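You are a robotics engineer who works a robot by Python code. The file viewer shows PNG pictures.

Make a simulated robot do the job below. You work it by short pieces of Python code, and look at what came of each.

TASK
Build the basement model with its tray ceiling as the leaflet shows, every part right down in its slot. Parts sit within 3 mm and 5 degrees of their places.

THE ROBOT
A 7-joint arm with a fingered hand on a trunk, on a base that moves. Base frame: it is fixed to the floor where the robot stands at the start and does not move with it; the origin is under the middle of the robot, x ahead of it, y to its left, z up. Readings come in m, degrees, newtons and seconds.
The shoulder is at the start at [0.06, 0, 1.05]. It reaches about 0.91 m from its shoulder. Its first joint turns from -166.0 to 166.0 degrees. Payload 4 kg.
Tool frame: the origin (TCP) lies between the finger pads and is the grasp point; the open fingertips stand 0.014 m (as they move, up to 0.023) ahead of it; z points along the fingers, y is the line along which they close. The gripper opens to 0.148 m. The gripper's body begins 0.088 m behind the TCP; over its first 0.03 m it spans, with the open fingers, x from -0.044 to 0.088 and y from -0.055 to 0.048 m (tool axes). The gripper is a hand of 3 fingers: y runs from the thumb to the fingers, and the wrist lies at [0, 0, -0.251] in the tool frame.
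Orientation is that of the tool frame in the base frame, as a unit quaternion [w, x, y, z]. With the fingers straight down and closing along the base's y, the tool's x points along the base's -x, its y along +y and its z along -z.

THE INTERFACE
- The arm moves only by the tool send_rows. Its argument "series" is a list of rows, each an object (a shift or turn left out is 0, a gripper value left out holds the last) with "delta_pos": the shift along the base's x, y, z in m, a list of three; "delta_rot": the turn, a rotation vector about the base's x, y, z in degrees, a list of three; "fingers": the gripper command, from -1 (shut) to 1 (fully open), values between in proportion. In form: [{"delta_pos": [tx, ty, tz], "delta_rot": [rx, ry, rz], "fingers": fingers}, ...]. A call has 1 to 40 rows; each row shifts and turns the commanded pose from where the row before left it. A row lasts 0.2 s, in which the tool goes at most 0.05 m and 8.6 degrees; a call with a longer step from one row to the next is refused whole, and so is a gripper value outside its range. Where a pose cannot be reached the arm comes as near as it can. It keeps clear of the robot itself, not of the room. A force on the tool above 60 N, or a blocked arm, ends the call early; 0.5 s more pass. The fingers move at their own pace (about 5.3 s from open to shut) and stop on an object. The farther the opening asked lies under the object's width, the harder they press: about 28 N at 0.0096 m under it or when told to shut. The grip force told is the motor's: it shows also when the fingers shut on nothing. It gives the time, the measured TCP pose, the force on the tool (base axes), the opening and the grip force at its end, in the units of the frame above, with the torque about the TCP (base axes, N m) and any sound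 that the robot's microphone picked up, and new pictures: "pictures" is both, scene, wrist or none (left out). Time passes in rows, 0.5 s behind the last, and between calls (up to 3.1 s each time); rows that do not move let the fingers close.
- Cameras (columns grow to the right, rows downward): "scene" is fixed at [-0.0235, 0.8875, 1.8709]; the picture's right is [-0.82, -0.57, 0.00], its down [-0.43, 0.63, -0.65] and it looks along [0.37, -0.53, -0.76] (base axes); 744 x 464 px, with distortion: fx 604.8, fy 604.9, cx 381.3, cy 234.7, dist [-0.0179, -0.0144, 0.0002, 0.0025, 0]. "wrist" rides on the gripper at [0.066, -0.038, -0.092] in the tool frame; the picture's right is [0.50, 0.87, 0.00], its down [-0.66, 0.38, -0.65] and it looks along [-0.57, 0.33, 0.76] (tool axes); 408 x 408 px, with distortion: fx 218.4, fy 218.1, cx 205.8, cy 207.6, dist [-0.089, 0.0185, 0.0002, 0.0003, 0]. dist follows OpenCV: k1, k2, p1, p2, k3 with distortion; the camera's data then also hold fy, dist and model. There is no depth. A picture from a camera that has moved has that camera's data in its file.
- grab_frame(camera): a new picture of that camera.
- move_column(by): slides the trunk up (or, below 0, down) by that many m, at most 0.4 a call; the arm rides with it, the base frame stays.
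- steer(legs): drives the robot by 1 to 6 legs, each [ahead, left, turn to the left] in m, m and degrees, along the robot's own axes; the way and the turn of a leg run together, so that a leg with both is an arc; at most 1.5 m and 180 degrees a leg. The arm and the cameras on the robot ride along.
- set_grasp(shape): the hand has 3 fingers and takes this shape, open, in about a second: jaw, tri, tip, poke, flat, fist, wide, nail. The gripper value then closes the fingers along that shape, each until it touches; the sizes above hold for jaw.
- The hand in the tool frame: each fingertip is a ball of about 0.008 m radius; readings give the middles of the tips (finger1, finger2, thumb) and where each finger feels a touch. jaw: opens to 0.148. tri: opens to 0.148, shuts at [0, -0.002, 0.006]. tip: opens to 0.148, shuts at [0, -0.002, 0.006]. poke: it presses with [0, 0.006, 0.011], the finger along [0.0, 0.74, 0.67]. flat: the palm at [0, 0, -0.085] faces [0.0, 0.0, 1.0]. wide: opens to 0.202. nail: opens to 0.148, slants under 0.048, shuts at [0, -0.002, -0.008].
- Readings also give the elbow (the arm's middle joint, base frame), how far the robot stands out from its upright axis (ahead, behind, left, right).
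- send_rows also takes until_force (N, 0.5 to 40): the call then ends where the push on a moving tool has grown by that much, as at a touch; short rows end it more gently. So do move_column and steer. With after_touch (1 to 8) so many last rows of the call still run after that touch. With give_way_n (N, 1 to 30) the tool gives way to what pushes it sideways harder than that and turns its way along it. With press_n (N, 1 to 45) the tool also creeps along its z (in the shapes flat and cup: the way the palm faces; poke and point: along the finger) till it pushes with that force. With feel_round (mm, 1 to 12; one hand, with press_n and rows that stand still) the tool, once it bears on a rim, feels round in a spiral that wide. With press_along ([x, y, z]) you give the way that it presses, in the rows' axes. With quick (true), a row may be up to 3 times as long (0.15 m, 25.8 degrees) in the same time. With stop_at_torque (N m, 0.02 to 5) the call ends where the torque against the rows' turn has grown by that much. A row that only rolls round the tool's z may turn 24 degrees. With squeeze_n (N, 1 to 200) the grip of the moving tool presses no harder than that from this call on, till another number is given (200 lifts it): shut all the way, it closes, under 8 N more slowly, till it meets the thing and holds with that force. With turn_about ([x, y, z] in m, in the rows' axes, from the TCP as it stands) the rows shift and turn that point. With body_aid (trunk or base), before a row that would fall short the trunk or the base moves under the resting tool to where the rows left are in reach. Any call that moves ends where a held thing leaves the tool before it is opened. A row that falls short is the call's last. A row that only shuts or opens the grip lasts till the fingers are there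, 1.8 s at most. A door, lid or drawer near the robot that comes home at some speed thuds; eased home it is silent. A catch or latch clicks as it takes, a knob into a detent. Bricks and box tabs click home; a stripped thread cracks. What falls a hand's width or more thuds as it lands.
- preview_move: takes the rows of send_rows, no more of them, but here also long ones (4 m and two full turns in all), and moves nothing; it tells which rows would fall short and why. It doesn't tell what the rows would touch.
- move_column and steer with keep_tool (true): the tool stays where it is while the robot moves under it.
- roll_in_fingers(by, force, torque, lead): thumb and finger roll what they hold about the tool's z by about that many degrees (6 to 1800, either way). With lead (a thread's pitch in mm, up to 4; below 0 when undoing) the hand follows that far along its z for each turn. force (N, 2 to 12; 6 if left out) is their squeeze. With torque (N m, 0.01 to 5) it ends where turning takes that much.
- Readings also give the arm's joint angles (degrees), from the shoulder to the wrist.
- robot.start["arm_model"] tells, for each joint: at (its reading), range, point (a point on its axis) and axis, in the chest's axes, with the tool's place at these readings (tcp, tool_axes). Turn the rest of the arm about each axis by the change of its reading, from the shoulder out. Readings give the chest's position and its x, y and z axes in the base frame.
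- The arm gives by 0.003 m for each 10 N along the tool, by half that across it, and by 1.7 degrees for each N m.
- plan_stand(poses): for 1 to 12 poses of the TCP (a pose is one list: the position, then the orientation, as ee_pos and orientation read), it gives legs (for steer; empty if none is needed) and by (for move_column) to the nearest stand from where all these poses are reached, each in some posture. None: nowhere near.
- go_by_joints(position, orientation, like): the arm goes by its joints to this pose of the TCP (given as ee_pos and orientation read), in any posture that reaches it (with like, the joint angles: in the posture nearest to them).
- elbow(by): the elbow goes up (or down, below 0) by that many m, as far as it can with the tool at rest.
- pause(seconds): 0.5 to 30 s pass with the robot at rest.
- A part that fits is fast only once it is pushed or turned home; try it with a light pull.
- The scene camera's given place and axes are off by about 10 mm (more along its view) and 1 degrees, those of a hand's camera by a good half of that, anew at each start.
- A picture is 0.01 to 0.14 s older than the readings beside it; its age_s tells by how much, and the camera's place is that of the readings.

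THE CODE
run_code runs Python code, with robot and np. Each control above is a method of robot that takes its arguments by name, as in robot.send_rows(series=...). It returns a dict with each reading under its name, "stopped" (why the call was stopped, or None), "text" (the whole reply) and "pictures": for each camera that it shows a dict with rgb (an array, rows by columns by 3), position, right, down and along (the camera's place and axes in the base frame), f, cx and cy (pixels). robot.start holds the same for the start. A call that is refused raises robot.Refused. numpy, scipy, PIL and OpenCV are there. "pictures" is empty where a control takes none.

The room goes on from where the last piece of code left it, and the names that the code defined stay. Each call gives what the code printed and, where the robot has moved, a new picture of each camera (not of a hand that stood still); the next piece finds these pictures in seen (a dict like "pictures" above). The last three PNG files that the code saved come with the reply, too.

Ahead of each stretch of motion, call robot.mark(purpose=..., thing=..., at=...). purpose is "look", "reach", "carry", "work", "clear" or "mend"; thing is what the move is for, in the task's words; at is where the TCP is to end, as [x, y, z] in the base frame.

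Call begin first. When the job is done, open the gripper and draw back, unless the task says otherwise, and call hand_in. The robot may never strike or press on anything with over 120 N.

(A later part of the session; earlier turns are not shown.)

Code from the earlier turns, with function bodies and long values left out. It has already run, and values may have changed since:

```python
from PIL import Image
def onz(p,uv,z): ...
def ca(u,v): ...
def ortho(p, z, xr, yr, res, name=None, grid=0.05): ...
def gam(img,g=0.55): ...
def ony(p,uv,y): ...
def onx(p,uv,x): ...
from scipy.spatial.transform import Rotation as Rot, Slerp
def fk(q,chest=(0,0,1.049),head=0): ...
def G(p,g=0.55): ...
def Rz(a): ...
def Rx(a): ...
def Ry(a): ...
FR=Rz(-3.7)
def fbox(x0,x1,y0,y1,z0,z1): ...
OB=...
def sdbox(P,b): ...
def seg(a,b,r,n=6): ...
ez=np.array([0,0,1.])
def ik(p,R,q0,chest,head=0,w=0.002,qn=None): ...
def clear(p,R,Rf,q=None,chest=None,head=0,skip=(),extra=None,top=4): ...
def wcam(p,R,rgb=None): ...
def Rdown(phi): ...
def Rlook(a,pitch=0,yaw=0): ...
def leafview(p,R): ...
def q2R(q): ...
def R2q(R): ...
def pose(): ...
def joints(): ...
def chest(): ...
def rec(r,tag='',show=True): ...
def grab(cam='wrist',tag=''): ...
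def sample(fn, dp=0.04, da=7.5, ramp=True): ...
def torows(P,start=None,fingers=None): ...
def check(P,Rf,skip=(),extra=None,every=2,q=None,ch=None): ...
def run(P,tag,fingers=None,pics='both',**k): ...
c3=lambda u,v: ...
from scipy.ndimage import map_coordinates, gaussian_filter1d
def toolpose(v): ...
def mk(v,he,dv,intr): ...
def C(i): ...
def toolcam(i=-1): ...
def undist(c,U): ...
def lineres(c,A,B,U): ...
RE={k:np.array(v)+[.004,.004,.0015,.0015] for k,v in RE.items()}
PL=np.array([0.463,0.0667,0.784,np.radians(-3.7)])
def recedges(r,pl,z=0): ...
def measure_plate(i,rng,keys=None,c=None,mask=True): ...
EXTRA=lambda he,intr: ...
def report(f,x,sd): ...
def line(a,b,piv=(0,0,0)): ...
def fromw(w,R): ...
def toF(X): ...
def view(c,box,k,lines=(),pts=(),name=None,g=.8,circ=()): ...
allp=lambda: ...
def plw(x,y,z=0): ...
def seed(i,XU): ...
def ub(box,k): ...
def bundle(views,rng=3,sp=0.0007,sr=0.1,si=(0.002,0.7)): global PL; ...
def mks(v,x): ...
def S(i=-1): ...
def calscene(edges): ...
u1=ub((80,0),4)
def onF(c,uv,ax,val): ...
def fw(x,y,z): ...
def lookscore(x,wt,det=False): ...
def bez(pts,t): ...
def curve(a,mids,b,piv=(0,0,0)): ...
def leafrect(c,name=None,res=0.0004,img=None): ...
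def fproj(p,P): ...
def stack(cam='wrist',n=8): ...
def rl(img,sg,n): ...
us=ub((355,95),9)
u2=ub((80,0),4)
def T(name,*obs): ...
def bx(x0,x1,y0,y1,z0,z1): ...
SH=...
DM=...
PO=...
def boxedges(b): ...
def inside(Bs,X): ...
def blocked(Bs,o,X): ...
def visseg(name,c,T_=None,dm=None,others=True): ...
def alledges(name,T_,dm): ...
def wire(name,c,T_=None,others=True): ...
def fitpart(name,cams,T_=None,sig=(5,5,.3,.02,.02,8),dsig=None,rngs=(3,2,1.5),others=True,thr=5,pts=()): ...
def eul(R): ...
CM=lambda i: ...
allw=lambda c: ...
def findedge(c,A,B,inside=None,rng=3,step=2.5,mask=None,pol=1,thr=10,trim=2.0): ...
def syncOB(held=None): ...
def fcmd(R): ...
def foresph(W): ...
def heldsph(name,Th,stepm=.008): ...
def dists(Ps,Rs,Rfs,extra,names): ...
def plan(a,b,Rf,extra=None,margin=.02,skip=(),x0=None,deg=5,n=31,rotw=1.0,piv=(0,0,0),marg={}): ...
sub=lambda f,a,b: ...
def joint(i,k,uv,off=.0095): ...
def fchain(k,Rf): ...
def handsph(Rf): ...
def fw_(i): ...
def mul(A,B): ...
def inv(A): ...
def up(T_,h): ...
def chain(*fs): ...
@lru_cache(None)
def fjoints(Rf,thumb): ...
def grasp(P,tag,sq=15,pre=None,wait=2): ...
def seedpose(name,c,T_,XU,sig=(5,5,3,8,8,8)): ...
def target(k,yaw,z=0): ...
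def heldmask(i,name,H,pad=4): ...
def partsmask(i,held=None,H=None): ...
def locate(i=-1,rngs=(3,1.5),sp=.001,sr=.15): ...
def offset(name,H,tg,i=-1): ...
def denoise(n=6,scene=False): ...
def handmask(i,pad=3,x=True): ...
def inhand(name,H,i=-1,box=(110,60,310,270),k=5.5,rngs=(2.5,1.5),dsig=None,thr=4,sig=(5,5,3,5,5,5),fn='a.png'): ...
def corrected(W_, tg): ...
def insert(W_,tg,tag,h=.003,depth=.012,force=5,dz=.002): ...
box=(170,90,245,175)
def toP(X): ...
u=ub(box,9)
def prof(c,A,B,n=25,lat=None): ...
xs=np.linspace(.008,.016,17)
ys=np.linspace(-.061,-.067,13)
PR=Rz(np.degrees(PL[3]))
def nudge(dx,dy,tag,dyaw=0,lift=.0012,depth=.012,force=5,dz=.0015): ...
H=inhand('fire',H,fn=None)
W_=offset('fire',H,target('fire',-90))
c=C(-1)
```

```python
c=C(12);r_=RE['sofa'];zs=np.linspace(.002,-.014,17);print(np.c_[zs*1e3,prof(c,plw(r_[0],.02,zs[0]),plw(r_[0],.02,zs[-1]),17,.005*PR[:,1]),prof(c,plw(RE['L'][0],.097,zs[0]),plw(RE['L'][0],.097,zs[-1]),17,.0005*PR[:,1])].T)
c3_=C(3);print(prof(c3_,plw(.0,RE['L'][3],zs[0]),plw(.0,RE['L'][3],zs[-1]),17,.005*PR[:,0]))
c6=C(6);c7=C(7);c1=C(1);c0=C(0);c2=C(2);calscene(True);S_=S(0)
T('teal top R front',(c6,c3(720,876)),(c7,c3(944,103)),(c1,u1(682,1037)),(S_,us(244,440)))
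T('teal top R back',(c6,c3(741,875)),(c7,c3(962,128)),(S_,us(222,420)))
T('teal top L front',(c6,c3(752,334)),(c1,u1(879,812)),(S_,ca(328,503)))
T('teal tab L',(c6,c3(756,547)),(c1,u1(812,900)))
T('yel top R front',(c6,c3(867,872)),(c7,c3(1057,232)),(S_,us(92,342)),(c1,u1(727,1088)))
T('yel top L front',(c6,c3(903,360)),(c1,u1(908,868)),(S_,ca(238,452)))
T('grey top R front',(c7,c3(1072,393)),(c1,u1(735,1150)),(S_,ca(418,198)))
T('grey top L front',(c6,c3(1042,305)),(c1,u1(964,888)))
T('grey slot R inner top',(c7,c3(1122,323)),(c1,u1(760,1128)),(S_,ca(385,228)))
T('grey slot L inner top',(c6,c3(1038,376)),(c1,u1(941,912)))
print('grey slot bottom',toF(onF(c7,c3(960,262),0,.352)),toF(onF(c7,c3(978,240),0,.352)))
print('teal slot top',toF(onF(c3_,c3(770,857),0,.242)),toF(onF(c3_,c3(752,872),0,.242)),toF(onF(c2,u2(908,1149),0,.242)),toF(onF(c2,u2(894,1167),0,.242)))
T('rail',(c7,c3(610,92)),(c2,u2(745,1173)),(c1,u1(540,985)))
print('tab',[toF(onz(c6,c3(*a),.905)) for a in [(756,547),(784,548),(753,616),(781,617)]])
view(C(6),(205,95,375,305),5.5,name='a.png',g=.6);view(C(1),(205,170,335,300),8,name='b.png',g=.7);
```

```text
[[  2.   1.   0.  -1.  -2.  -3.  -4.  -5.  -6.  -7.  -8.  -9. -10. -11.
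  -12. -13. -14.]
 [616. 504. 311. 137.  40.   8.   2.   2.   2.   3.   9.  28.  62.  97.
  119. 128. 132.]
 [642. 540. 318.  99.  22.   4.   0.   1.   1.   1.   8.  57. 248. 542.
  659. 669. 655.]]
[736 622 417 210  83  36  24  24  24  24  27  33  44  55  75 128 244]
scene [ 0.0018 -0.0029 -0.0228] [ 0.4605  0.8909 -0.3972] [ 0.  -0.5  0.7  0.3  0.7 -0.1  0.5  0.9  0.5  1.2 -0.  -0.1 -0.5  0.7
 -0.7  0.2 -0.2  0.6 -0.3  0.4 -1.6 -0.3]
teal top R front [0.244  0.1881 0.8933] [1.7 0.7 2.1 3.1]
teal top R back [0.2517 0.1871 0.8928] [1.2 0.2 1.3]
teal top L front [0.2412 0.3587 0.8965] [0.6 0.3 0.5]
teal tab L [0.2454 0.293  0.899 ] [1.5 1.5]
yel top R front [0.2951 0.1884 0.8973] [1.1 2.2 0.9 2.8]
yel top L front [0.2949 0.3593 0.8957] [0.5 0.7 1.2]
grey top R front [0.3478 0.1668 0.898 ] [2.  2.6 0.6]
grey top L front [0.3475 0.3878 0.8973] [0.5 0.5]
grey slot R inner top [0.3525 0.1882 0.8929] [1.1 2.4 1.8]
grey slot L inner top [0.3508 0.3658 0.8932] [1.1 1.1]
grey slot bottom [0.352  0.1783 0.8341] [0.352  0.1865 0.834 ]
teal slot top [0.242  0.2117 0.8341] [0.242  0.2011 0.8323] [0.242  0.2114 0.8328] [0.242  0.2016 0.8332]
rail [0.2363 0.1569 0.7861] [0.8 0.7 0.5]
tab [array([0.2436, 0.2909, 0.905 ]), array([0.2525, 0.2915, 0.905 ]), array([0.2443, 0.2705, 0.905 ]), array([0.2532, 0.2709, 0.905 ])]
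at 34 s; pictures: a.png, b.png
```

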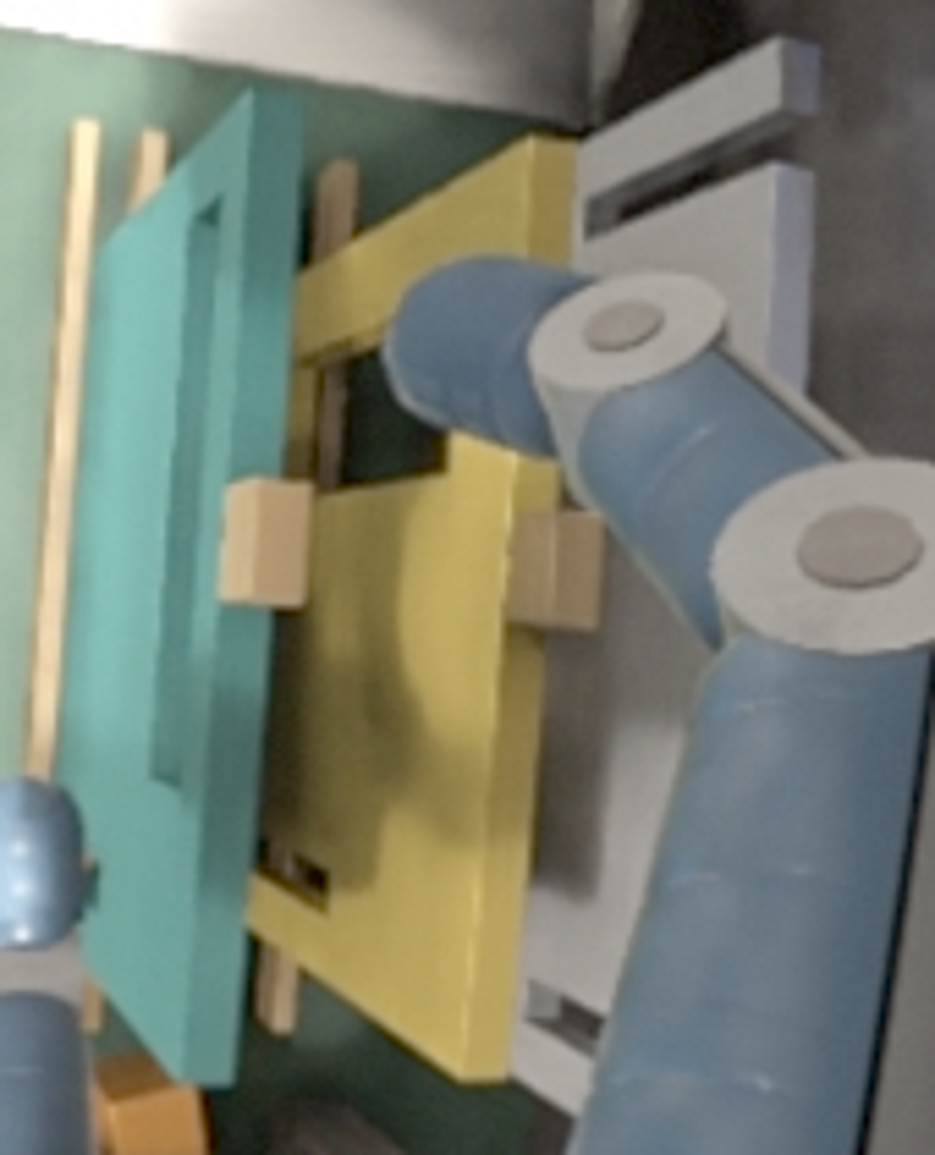

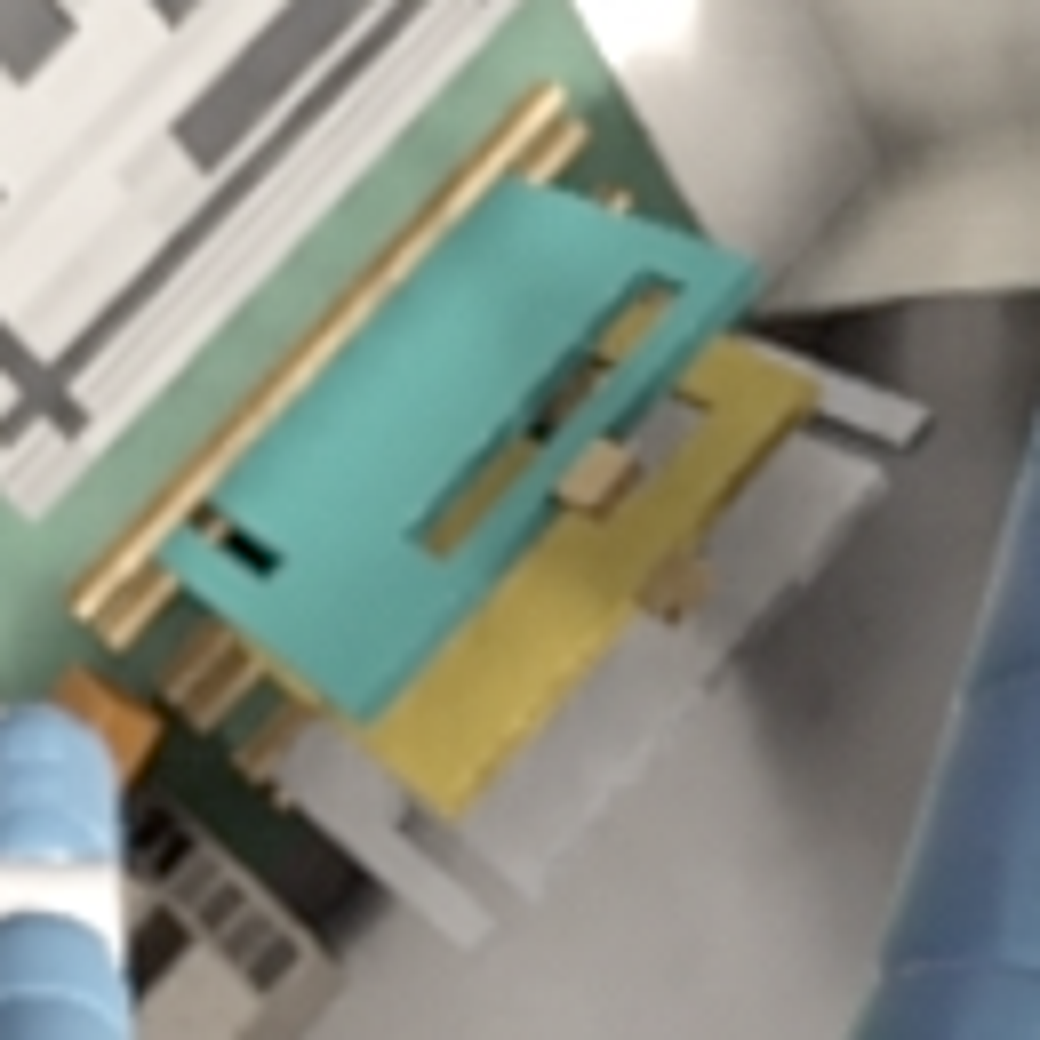

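```python
ZD=PL[2]-.0215
# d: thickness, length, height, slot centre, slot width, slot height, tab centre, tab length, tab height
side=lambda d:[bx(-d[0]/2,d[0]/2,-d[1]/2,d[3]-d[4]/2,0,d[5]),bx(-d[0]/2,d[0]/2,d[3]+d[4]/2,d[1]/2,0,d[5]),bx(-d[0]/2,d[0]/2,-d[1]/2,d[1]/2,d[5],d[2]),bx(-d[0]/2,d[0]/2,d[6]-d[7]/2,d[6]+d[7]/2,d[2],d[2]+d[8])]
SH['teal']=SH['yellow']=side
SH['grey']=lambda d:[bx(-d[0]/2,d[0]/2,-d[1]/2,d[1]/2,0,d[5]),bx(-d[0]/2,d[0]/2,-d[3]+d[4]/2,d[3]-d[4]/2,d[5],d[2]),bx(-d[0]/2,d[0]/2,-d[1]/2,-d[3]-d[4]/2,d[5],d[2]),bx(-d[0]/2,d[0]/2,d[3]+d[4]/2,d[1]/2,d[5],d[2])]
for k in('teal','yellow'):DM[k]=np.array([.009,.173,.12,-.0673,.011,.059,.0075,.02,.01])
DM['grey']=np.array([.009,.228,.12,.0948,.011,.059])
PO.update({'teal':(fw(.247,.2735,ZD),FR),'yellow':(fw(.300,.2735,ZD),FR),'grey':(fw(.353,.277,ZD),FR)})
for k in ('bar','table','sofa','post'):PO[k]=(np.r_[PO[k][0][:2],ZD],PO[k][1])
cams=[CM(0),CM(1),CM(2),CM(3),CM(4),CM(6),CM(7),CM(8),CM(9),(S(0),None)]
for k in('teal','yellow','grey'):
    PO[k],DM[k]=fitpart(k,cams,sig=(3,3,.5,.05,2,1),dsig=1.5,rngs=(3,2,1.5));print('   ',toF(PO[k][0]),eul(FR.T@PO[k][1]))
for k in('bar','table','sofa'):
    PO[k],_=fitpart(k,cams,dsig=.5,rngs=(2,1.5));print('   ',toF(PO[k][0]),eul(FR.T@PO[k][1]))
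view(C(6),(205,95,375,335),5,allw(C(6)),name='a.png',g=.6);view(C(9),(180,0,408,290),4,allw(C(9)),name='b.png',g=.6)
PO['fire']=target('fire',-90,-.01);syncOB();OB['plate']=(plw(0,0,-.0105),PR,np.array([.1,.125,.0105]));OB['desk']=fbox(-.018,0.5,0,0.905,0.74,ZD);OB['rack']=fbox(.234,.368,.156,.40,.774,.787)
Gb=mul(PO['bar'],(np.array([.0065,0,.104-.012]),Rdown(90)))
a=pose();a1=up(a,.028)
f5=plan(a,Gb,.035,margin=.016,x0=[0,0,.05,0,0,0],rotw=1.5)
```

```text
teal d [-0.14  0.21  2.1  -0.06  0.22  0.32] sd [0.09 0.07 0.17 0.03 0.05 0.03] n [(86, np.float64(0.21)), (123, np.float64(0.18)), (73, np.float64(0.33)), (121, np.float64(0.15)), (22, np.float64(0.26)), (205, np.float64(0.12)), (91, np.float64(0.28)), (42, np.float64(1.57)), (131, np.float64(0.14)), (101, np.float64(0.2))] dims [  9.4 173.7 116.3 -67.4  11.2  57.    7.4  19.6  13.2]
    [0.2468 0.2737 0.777 ] [-0.07  0.22  0.32]
yellow d [-0.86  0.21 -0.77 -0.09  1.34  0.28] sd [0.21 0.09 0.39 0.04 0.12 0.06] n [(46, np.float64(0.63)), (67, np.float64(0.29)), (4, np.float64(1.16)), (5, np.float64(1.38)), (2, np.float64(0.1)), (137, np.float64(0.27)), (112, np.float64(0.29)), (92, np.float64(0.53)), (89, np.float64(0.38)), (56, np.float64(0.22))] dims [  9.2 173.6 119.4 -67.1  11.1  61.1   7.9  20.   13.4]
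    [0.2991 0.2737 0.7741] [-0.18  1.33  0.28]
grey d [ 2.92 -0.4  -0.39 -0.04  0.04  0.42] sd [0.29 0.06 0.36 0.03 0.2  0.06] n [(60, np.float64(0.54)), (94, np.float64(0.28)), (11, np.float64(0.29)), (1, np.float64(0.21)), (6, np.float64(0.49)), (100, np.float64(0.11)), (130, np.float64(0.23)), (59, np.float64(0.61)), (71, np.float64(0.1)), (82, np.float64(0.38))] dims [  9.1 227.9 119.2  94.3  11.2  58.2]
    [0.3559 0.2768 0.7745] [-0.05  0.03  0.42]
bar d [-1.24  0.22  0.07 -0.    0.    0.81] sd [0.15 0.11 0.23 0.02 0.02 0.1 ] n [(63, np.float64(0.55)), (39, np.float64(0.37)), (19, np.float64(0.14)), (83, np.float64(0.28)), (99, np.float64(0.2)), (94, np.float64(0.16)), (56, np.float64(0.38))] dims [ 21.3  98.7 104.5]
    [0.3273 0.0834 0.7749] [ 0.   -0.    0.03]
table d [-2.31  1.15  0.57 -0.   -0.    0.67] sd [0.11 0.07 0.23 0.02 0.02 0.2 ] n [(10, np.float64(0.31)), (3, np.float64(0.61)), (21, np.float64(0.47)), (12, np.float64(0.29)), (64, np.float64(0.78)), (91, np.float64(0.32)), (80, np.float64(0.27)), (11, np.float64(0.21))] dims [22.9 38.7 26.6]
    [0.2741 0.1283 0.7754] [-0.   -0.   13.77]
sofa d [-0.8   0.11 -0.96  0.    0.01 -0.32] sd [0.03 0.06 0.15 0.02 0.02 0.05] n [(83, np.float64(0.25)), (90, np.float64(0.3)), (36, np.float64(0.35)), (79, np.float64(0.4)), (24, np.float64(0.14)), (232, np.float64(0.23)), (152, np.float64(0.94)), (177, np.float64(0.49)), (64, np.float64(0.3))] dims [36.5 82.2 29.2  8.8 49.4  6.5 38.8]
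    [0.1439 0.082  0.7739] [0.01 0.02 0.28]
min clearances [('bar#0', (0.005), (1.0)), ('fire#1', (0.0093), (0.0)), ('cab', (0.0147), (0.84)), ('teal#2', (0.0177), (0.38)), ('fire#0', (0.0213), (0.0)), ('grey#2', (0.0223), (1.0))] q6 95.0 L 0.633 len 0.346
    [0.071 0.203 0.876] tilt 4.0;    [0.119 0.202 0.907] tilt 8.0;    [0.162 0.188 0.913] tilt 12.0;    [0.203 0.164 0.909] tilt 15.0;    [0.242 0.137 0.905] tilt 17.0;    [0.279 0.11  0.907] tilt 19.0;    [0.309 0.091 0.911] tilt 18.0;    [0.33  0.081 0.907] tilt 12.0;    [0.334 0.083 0.867] tilt 0.0;
at 34 s; pictures: a.png, b.png
```

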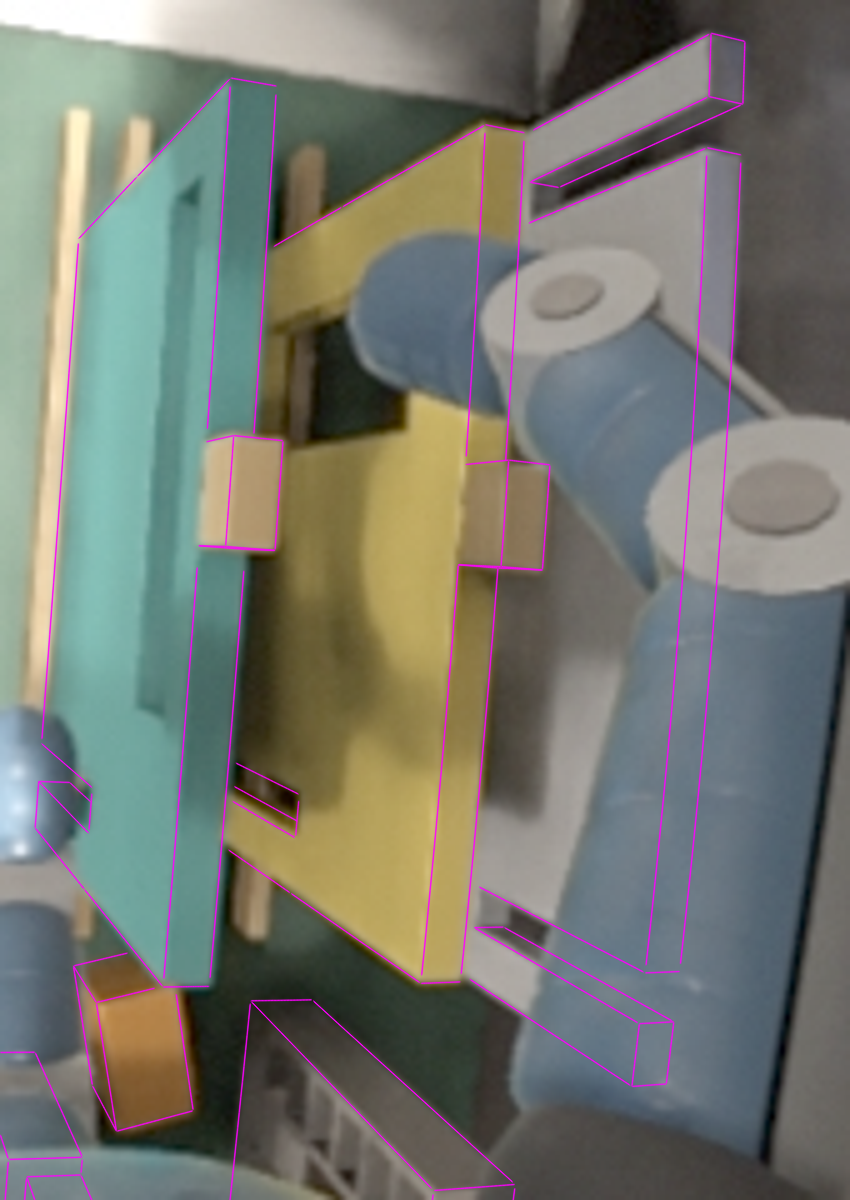

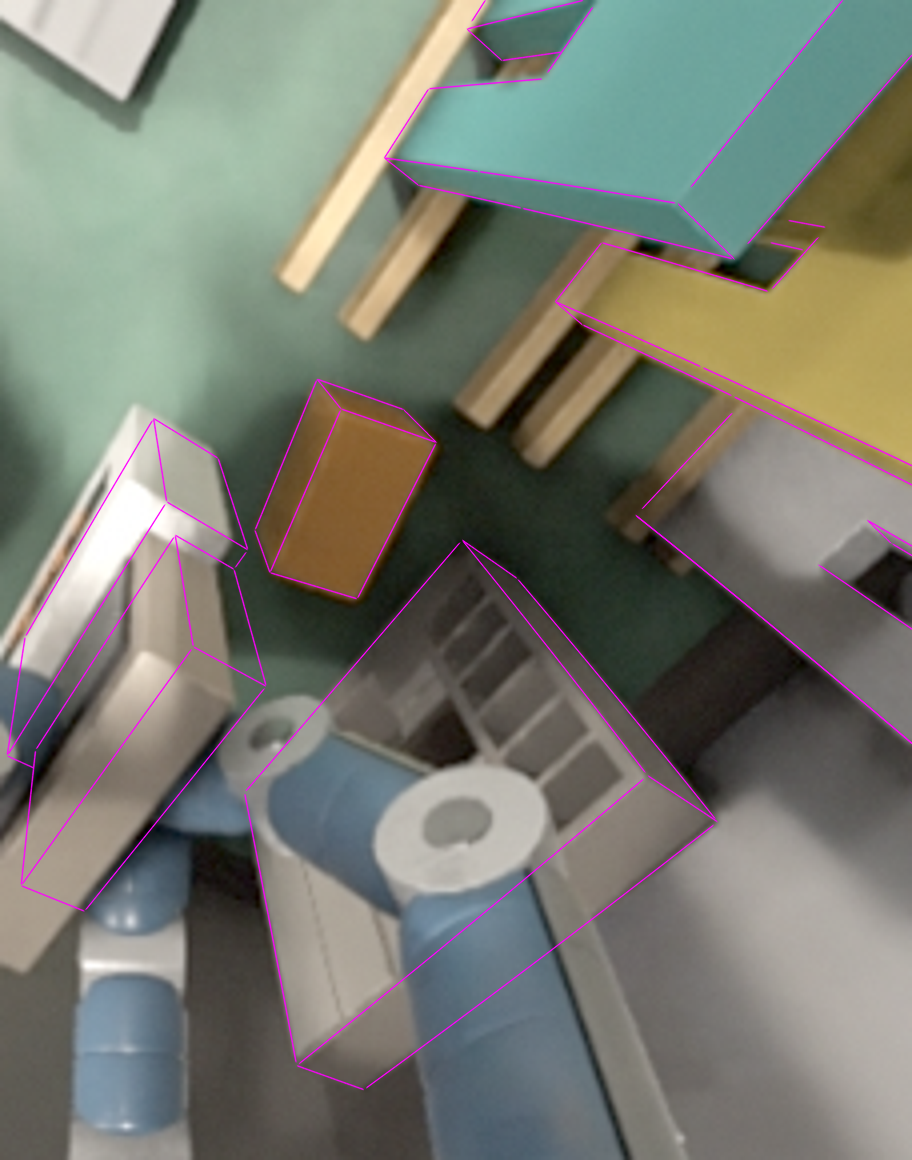

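```python
def release(R,thing,tag,pics='none'):
    robot.mark(purpose='clear',thing=thing,at=pose()[0].tolist())
    return rec(robot.send_rows(series=[{'fingers':float(fcmd(R))}],pictures=pics),tag)
r=release(.035,'fireplace unit','rfire')
P=sample(f5,dp=.022,da=6.5);check(P,.035,every=2);
```

```text
| rfire W12 S12 time: 35.6; ee_pos: [0.4262, -0.0236, 0.8757]; orientation: [-0.033, 0.998, -0.059, 0.01]; ft_force: [0.0, -0.3, 0.3]; mean force: [-0.31, -0.05, 0.53]; ft_torque: [-0.04, 0.0, -0.04]; width: 0.0541; grip_force: 0.1; fingertips: [[0.0289, 0.0167, 0.006], [-0.0304, 0.0183, 0.0059], [0.0001, -0.0353, 0.0065]]; joint angles: [-1.0, -17.5, -15.8, 115.3, -0.9, 81.2, 82.8]; joints allow a turn about the tool's z of: [100.0, -320.0]
0 [ 0.431 -0.023  0.881] [ -2. -17. -16. 114.  -0.  82.  81.] 0.0 [(0.0095, 'tip', 'fire#1'), (0.0173, 'fing', 'fire#1'), (0.025, 'tip', 'fire#0')]
2 [ 0.46  -0.025  0.9  ] [ -3. -13. -19. 108.   2.  83.  70.] 0.0 [(0.0127, 'tip', 'fire#1'), (0.0272, 'fing', 'fire#1'), (0.0426, 'tip', 'fire#0')]
4 [ 0.496 -0.035  0.912] [ -4.  -9. -22. 102.   5.  81.  56.] 0.0 [(0.0241, 'wrist', 'cab'), (0.0243, 'fore', 'cab'), (0.0284, 'tip', 'fire#1')]
6 [ 0.532 -0.055  0.912] [ -4.  -5. -24.  99.   7.  77.  41.] 0.0 [(0.0157, 'wrist', 'cab'), (0.016, 'fore', 'cab'), (0.0267, 'tip', 'teal#2')]
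8 [ 0.566 -0.08   0.908] [ -3.  -1. -26.  96.   8.  72.  28.] 0.0 [(0.0186, 'wrist', 'cab'), (0.0188, 'fore', 'cab'), (0.0212, 'tip', 'teal#2')]
10 [ 0.599 -0.107  0.905] [ -2.   4. -27.  92.   9.  68.  15.] 0.0 [(0.0223, 'fore', 'cab'), (0.024, 'wrist', 'cab'), (0.0297, 'tip', 'teal#2')]
12 [ 0.631 -0.133  0.907] [  1.  10. -27.  85.  10.  68.   3.] 0.0 [(0.0196, 'fore', 'cab'), (0.0233, 'wrist', 'cab'), (0.0234, 'tip', 'bar#0')]
14 [ 0.662 -0.155  0.912] [  5.  18. -25.  73.  11.  73.  -9.] 0.0 [(0.0162, 'wrist', 'cab'), (0.0164, 'fore', 'cab'), (0.0236, 'tip', 'bar#0')]
16 [ 0.679 -0.163  0.902] [  9.  28. -23.  59.  12.  85. -19.] 0.0 [(0.0123, 'tip', 'bar#0'), (0.0191, 'wrist', 'cab'), (0.0194, 'fore', 'cab')]
18 [ 0.681 -0.161  0.874] [ 12.  36. -21.  49.  12.  94. -24.] 0.0 [(0.0053, 'tip', 'bar#0'), (0.0117, 'fing', 'bar#0'), (0.0246, 'fing', 'grey#2')]
19 [ 0.68  -0.16   0.867] [ 13.  38. -21.  48.  13.  96. -25.] 0.0 [(0.005, 'tip', 'bar#0'), (0.0104, 'fing', 'bar#0'), (0.0223, 'fing', 'grey#2')]
at 36 s; pictures: scene, wrist
```

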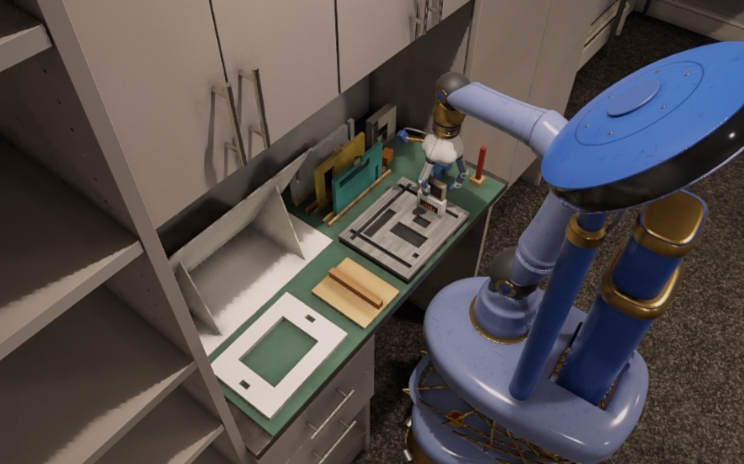

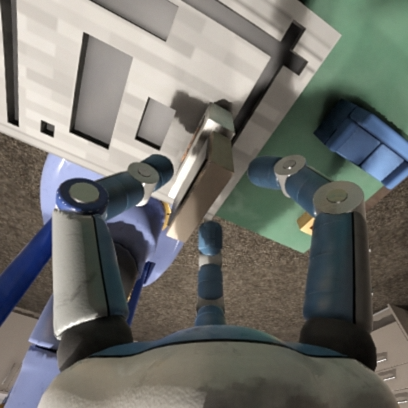

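```python
def sample(fn,dp=0.04,da=7.5,ramp=True,r0=3,r1=3):
    ts=np.linspace(0,1,201);P=[fn(t) for t in ts];c=[0]
    for a,b in zip(P[:-1],P[1:]):
        c.append(c[-1]+max(np.linalg.norm(b[0]-a[0])/dp,np.degrees(Rot.from_matrix(b[1]@a[1].T).magnitude())/da)+1e-9)
    c=np.array(c);n=max(1,int(np.ceil(c[-1]*.98)))
    if not ramp:r0=r1=1
    W=lambda n:np.minimum(1,np.minimum(np.arange(1,n+1)/r0,np.arange(n,0,-1)/r1))
    while c[-1]/W(n).sum()>1.02:n+=1
    w=W(n);return [fn(t) for t in np.interp(np.cumsum(w)/w.sum()*c[-1],c,ts)]
robot.mark(purpose='reach',thing='bar cabinet',at=Gb[0].tolist())
r=run(sample(f5,dp=.024,da=7,r0=4,r1=7),'atbar')
c=C(-1);Pb,_=fitpart('bar',[CM(-1)],rngs=(3,1.5));print(toF(Pb[0]),eul(FR.T@Pb[1]));H0=mul(inv((c['pt'],c['Rt'])),Pb);print(H0[0],eul(H0[1]))
view(c,(100,40,310,290),4.5,wire('bar',c,Pb)+wire('table',c),name='b.png',g=.6)
def close(tag,sq=15,wait=1): return rec(robot.send_rows(series=[{'fingers':-1}]+[{}]*wait,pictures='both',squeeze_n=sq),tag)
if r['stopped'] is None:
    r=close('gbar');H=inhand('bar',H0,box=(100,40,310,290),k=4.5,rngs=(5,3,1.5),sig=(5,5,.4,5,5,5))
```

```text
| atbar W13 S13 time: 40.1; ee_pos: [0.6827, -0.1611, 0.8671]; orientation: [0.002, 0.731, 0.683, 0.002]; ft_force: [0.6, -0.5, 0.9]; ft_torque: [-0.01, 0.01, -0.02]; width: 0.0541; grip_force: 0.1; fingertips: [[0.0289, 0.0167, 0.006], [-0.0299, 0.0167, 0.0059], [0.0001, -0.0353, 0.0065]]; joint angles: [12.8, 37.9, -21.6, 48.0, 13.3, 95.6, -24.9]; joints allow a turn about the tool's z of: [210.0, -160.0]
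bar d [ 1.04 -0.03 -1.21  0.   -0.03  0.15] sd [0.06 0.07 0.2  0.02 0.02 0.05] n [(182, np.float64(0.28))] dims 
[0.3283 0.0835 0.7737] [ 0.01 -0.03  0.19]
[-0.0004 -0.0079  0.0938] [179.94  -0.22  89.61]
| gbar W14 S14 time: 42.9; ee_pos: [0.6828, -0.1611, 0.8672]; orientation: [0.002, 0.731, 0.682, 0.002]; ft_force: [-0.4, 0.1, -0.4]; mean force: [-0.03, -0.14, 0.14]; ft_torque: [-0.04, 0.0, 0.01]; width: 0.024; grip_force: 14.9; fingertips: [[0.0097, 0.006, 0.0007], [-0.002, 0.0069, 0.0037], [-0.0002, -0.0261, 0.0048]]; touch: [-, [-0.0001, 0.0039, 0.0055], [0.0008, -0.021, 0.005]]; joint angles: [12.8, 37.9, -21.6, 48.1, 13.3, 95.5, -24.8]; joints allow a turn about the tool's z of: [210.0, -160.0]
bar d [ 3.42  5.98 -0.32 -5.14  0.69 -7.14] sd [0.12 0.11 0.33 0.07 0.07 0.07] n [(141, np.float64(0.34))] dims 
  in hand [ 0.003  -0.0019  0.0935] [-179.72    4.96   82.48]
at 43 s; pictures: scene, wrist, b.png, a.png
```

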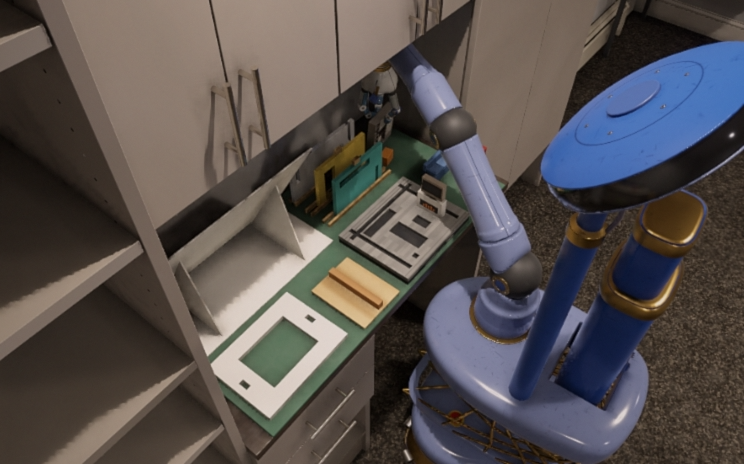

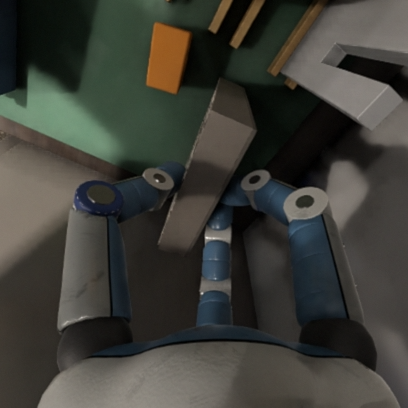

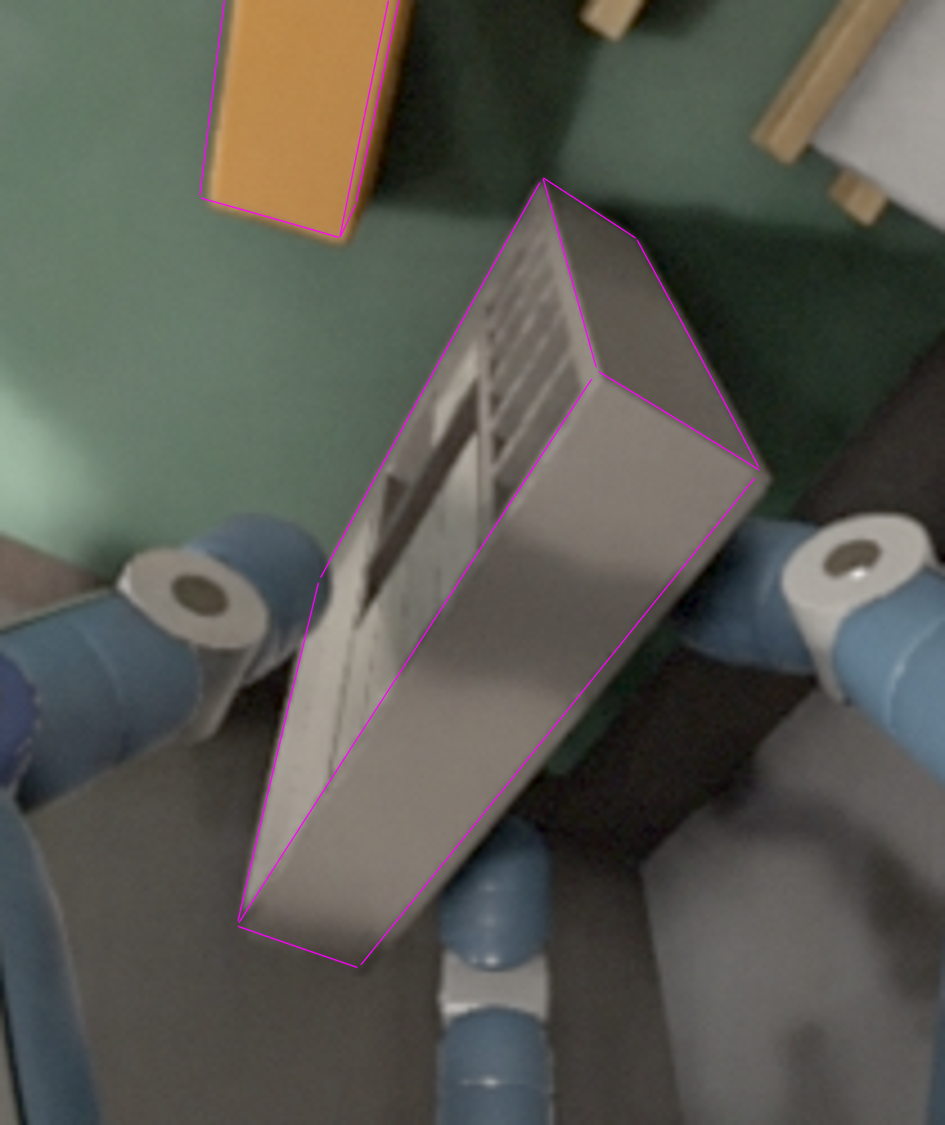

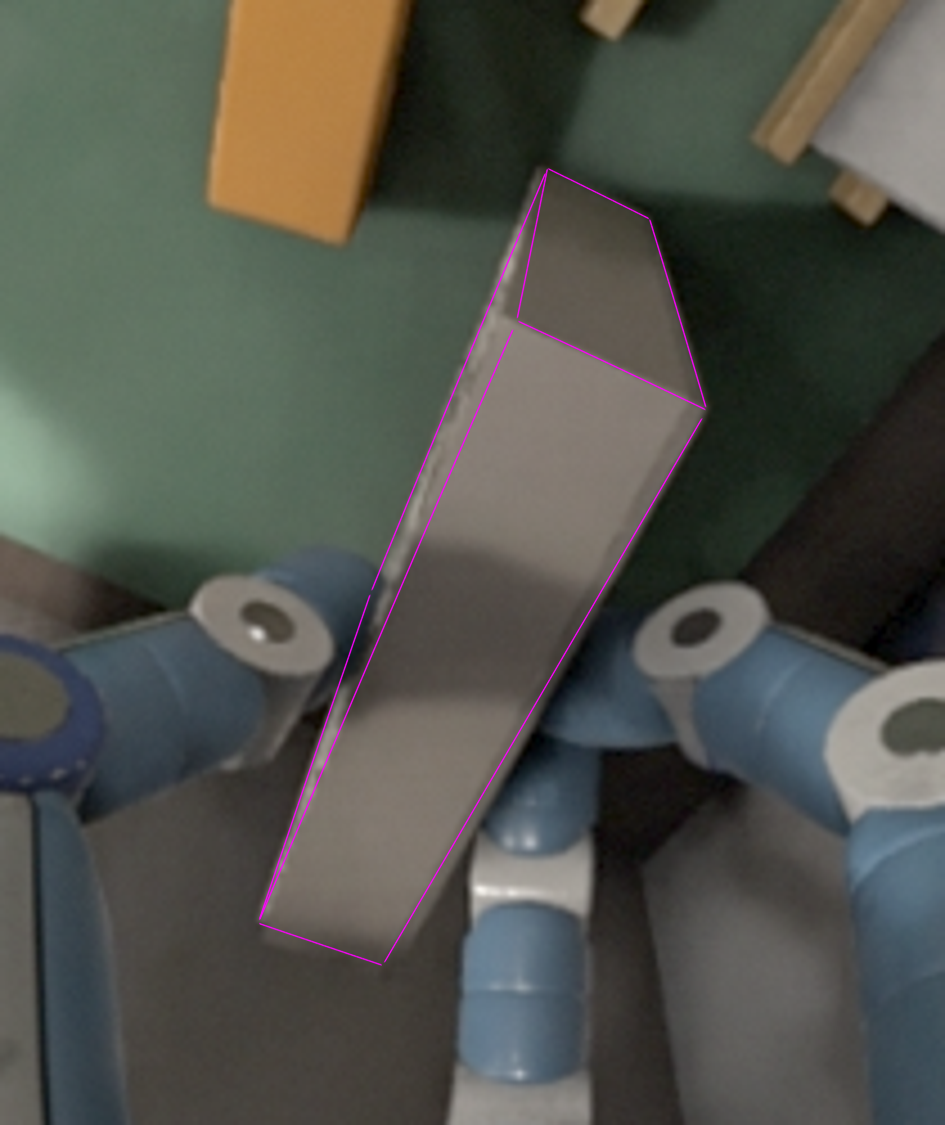

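```python
robot.mark(purpose='carry',thing='bar cabinet',at=mul(target('bar',0,-.01),inv(H))[0].tolist())
a=pose();b=(a[0]+FR@[-.018,-.006,.03],FR@Ry(-3)@FR.T@a[1])
r=run(sample(curve(a,[a[0]+[0,0,.022]],b),dp=.012),'lbar');denoise(4)
H=inhand('bar',H,box=(130,60,290,270),k=6,rngs=(4,2.5,1.5),sig=(5,5,.4,5,5,5))
```

```text
| lbar W15 S15 time: 44.7; ee_pos: [0.6624, -0.1649, 0.8975]; orientation: [0.019, 0.73, 0.683, 0.017]; ft_force: [-0.2, 0.8, -1.5]; ft_torque: [0.0, -0.03, -0.03]; width: 0.0236; grip_force: 15.2; fingertips: [[0.0086, 0.0065, 0.002], [-0.002, 0.0069, 0.0037], [-0.0002, -0.0261, 0.0048]]; touch: [-, [0.0003, 0.0032, 0.0031], [0.0, -0.0208, 0.0058]]; joint angles: [13.1, 32.4, -21.9, 52.1, 12.8, 94.6, -26.3]; joints allow a turn about the tool's z of: [210.0, -150.0]
bar d [-1.68 -2.3  -0.18  0.47 -1.58  2.58] sd [0.11 0.12 0.23 0.07 0.06 0.05] n [(157, np.float64(0.22))] dims 
  in hand [ 0.0013 -0.0042  0.0933] [178.75   4.32  84.94]
at 45 s; pictures: scene, wrist, a.png
```

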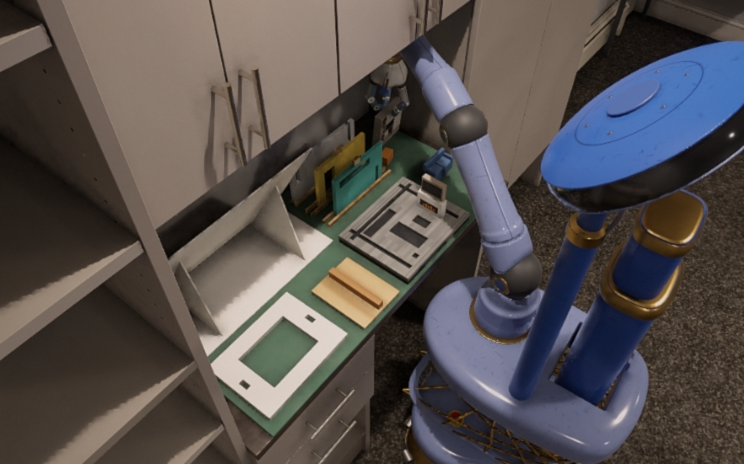

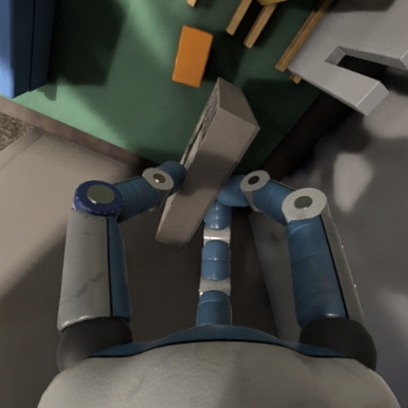

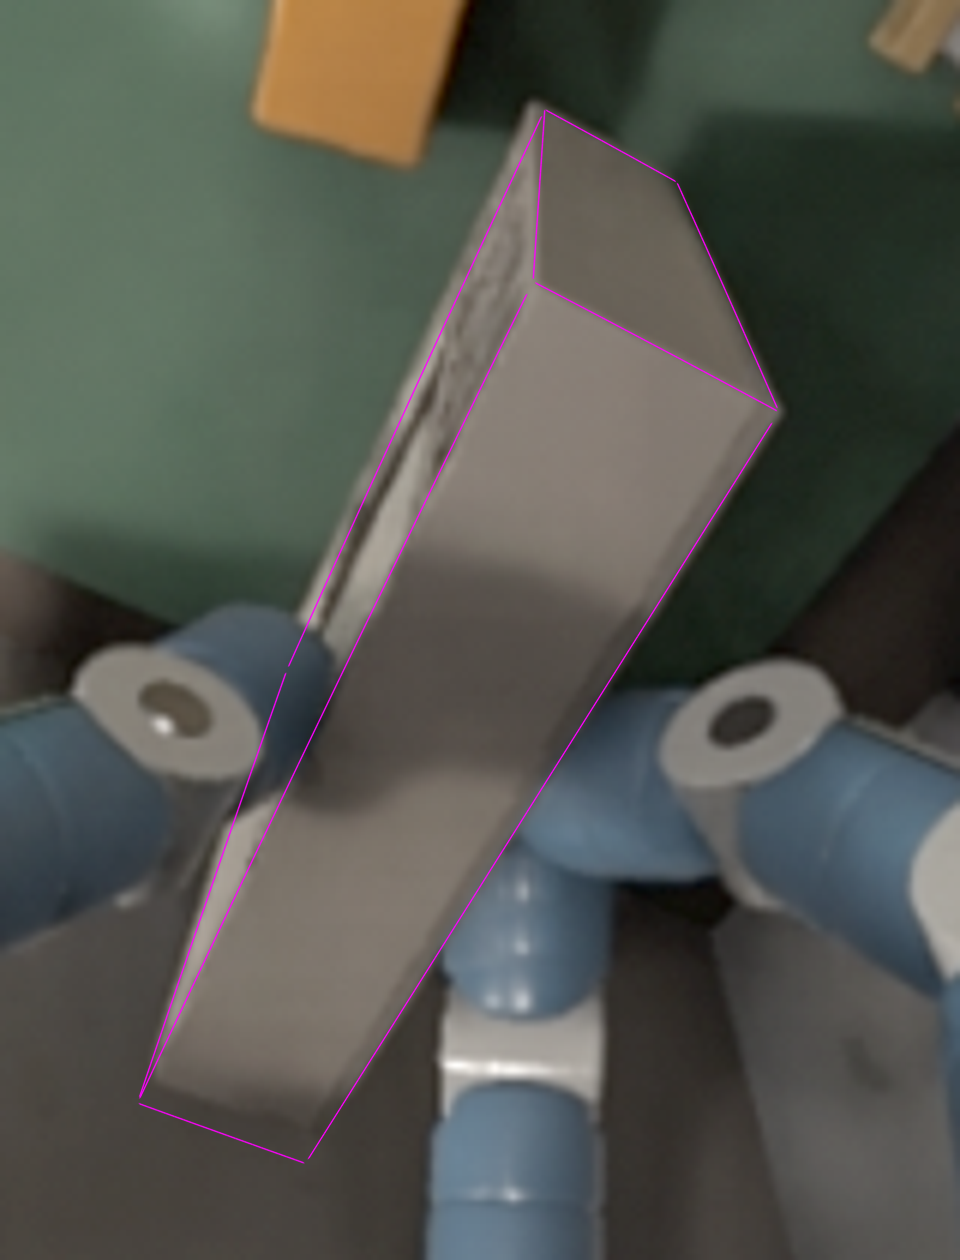

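```python
u=ub((130,60),6);d=DM['bar'];cn=lambda a,b,z:(a*d[0]/2,b*d[1]/2,z*d[2])
H=seedpose('bar',toolcam(),H,[(cn(-1,1,0),u(533,98)),(cn(1,1,0),u(677,183)),(cn(1,1,1),u(783,413)),(cn(-1,1,1),u(533,283)),(cn(-1,-1,1),u(140,1100)),(cn(1,-1,1),u(306,1165))],sig=(5,5,.5,8,8,8))
H=inhand('bar',H,box=(130,60,290,270),k=6,rngs=(1.2,1),sig=(5,5,.4,5,5,5),dsig=1)
cams=[CM(7),CM(8),CM(9),CM(13),CM(15)];syncOB('bar')
for c_ in cams: T_,_=fitpart('table',[c_],rngs=(3,1.5),others=False);print('   ',toF(T_[0]),eul(FR.T@T_[1]))
Th=mul(target('bar',0,.006),inv(H))
f6=plan(pose(),Th,.02,heldsph('bar',H),margin=.018,x0=[-0.02,-0.03,.0,0,0,0],rotw=2.5,marg={'plate':.01,'desk':.02,'cab':.013},deg=6)
P=sample(f6,dp=.022,da=5,r1=5);check(P,.02,extra=heldsph('bar',H));
```

```text
seed [ 0.26 -0.97 -0.05  0.62  0.12  0.  ] [ 1.1  0.9 -0.8 -1.1 -0.3 -0.   0.3  0.  -0.3  0.6  0.1 -0.4]
bar d [ 0.35 -0.73  0.12  0.31 -0.16  0.02] sd [0.45 0.14 0.39 0.07 0.09 0.06] n [(164, np.float64(0.15))] dims [ 21.1  97.6 103.8]
  in hand [ 0.0019 -0.0059  0.0934] [178.79   3.38  84.96]
table d [ 0.93 -0.97 -0.03 -0.   -0.   -0.55] sd [0.2  0.09 0.28 0.02 0.02 0.35] n [(73, np.float64(0.21))] dims 
    [0.2751 0.1274 0.7754] [-0.01 -0.   13.22]
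table d [-0.17 -0.02 -0.27  0.   -0.    0.17] sd [0.11 0.07 0.25 0.02 0.02 0.25] n [(90, np.float64(0.17))] dims 
    [0.2739 0.1282 0.7752] [-0.   -0.01 13.94]
table d [ 0.16 -0.05 -0.06 -0.   -0.   -0.43] sd [0.13 0.09 0.27 0.02 0.02 0.31] n [(80, np.float64(0.22))] dims 
    [0.2743 0.1282 0.7754] [-0.01 -0.01 13.34]
table d [ 1.32 -0.47 -0.77 -0.   -0.   -0.14] sd [0.06 0.06 0.24 0.02 0.02 0.24] n [(86, np.float64(0.31))] dims 
    [0.2755 0.1279 0.7747] [-0.01 -0.   13.62]
table d [-0.25 -0.13 -0.43 -0.   -0.   -0.3 ] sd [0.05 0.07 0.27 0.02 0.02 0.26] n [(72, np.float64(0.19))] dims 
    [0.2739 0.1281 0.775 ] [-0.01 -0.   13.47]
min clearances [('plate', (0.006), (1.0)), ('table#0', (0.0118), (0.0)), ('cab', (0.0122), (0.18)), ('teal#0', (0.0159), (0.44)), ('sofa#1', (0.0175), (0.61)), ('right', (0.0178), (0.21))] q6 94.0 L 0.625 len 0.343
    [0.316 0.078 0.898] tilt 3.0;    [0.302 0.073 0.909] tilt 11.0;    [0.267 0.079 0.913] tilt 15.0;    [0.229 0.098 0.911] tilt 15.0;    [0.198 0.13  0.908] tilt 13.0;    [0.178 0.174 0.906] tilt 10.0;    [0.167 0.224 0.905] tilt 6.0;    [0.161 0.274 0.904] tilt 3.0;    [0.15  0.32  0.895] tilt 4.0;
0 [ 0.663 -0.166  0.9  ] [ 13.  31. -22.  53.  14.  93. -27.] 0.0 [(0.0146, 'held', 'table#0'), (0.0179, 'wrist', 'cab'), (0.0182, 'fore', 'cab')]
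2 [ 0.645 -0.169  0.91 ] [ 16.  23. -21.  65.  18.  86. -31.] 0.0 [(0.0124, 'wrist', 'cab'), (0.0127, 'fore', 'cab'), (0.0173, 'held', 'table#0')]
4 [ 0.605 -0.157  0.913] [ 15.  14. -21.  78.  18.  81. -34.] 0.0 [(0.0128, 'fore', 'cab'), (0.0132, 'wrist', 'cab'), (0.0179, 'held', 'table#0')]
6 [ 0.57  -0.133  0.911] [ 13.   6. -21.  87.  15.  79. -32.] 0.0 [(0.0142, 'fore', 'cab'), (0.0148, 'wrist', 'cab'), (0.0203, 'held', 'teal#0')]
8 [ 0.545 -0.099  0.908] [ 10.   1. -18.  94.  11.  78. -27.] 0.0 [(0.0158, 'wrist', 'cab'), (0.0161, 'fore', 'cab'), (0.0181, 'held', 'plate')]
10 [ 0.531 -0.059  0.906] [  7.  -3. -14.  98.   7.  79. -19.] 0.0 [(0.0136, 'held', 'plate'), (0.0158, 'wrist', 'cab'), (0.0161, 'fore', 'cab')]
12 [ 0.524 -0.017  0.905] [  4.  -4. -10.  99.   4.  81. -10.] 0.0 [(0.0121, 'held', 'plate'), (0.0138, 'wrist', 'cab'), (0.0141, 'fore', 'cab')]
14 [0.521 0.025 0.905] [ 0. -4. -5. 98.  3. 84. -0.] 0.0 [(0.0126, 'held', 'plate'), (0.0129, 'wrist', 'cab'), (0.0132, 'fore', 'cab')]
16 [0.518 0.063 0.901] [-3. -2. -2. 97.  2. 86.  8.] 0.0 [(0.0108, 'held', 'plate'), (0.0155, 'fore', 'cab'), (0.016, 'wrist', 'cab')]
18 [0.514 0.084 0.896] [-4. -1.  0. 97.  2. 87. 13.] 0.0 [(0.0071, 'held', 'plate'), (0.0197, 'fore', 'cab'), (0.0209, 'wrist', 'cab')]
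19 [0.513 0.088 0.895] [-5. -1.  0. 97.  2. 87. 13.] 0.0 [(0.006, 'held', 'plate'), (0.0209, 'fore', 'cab'), (0.0223, 'wrist', 'cab')]
at 45 s; pictures: a.png
```

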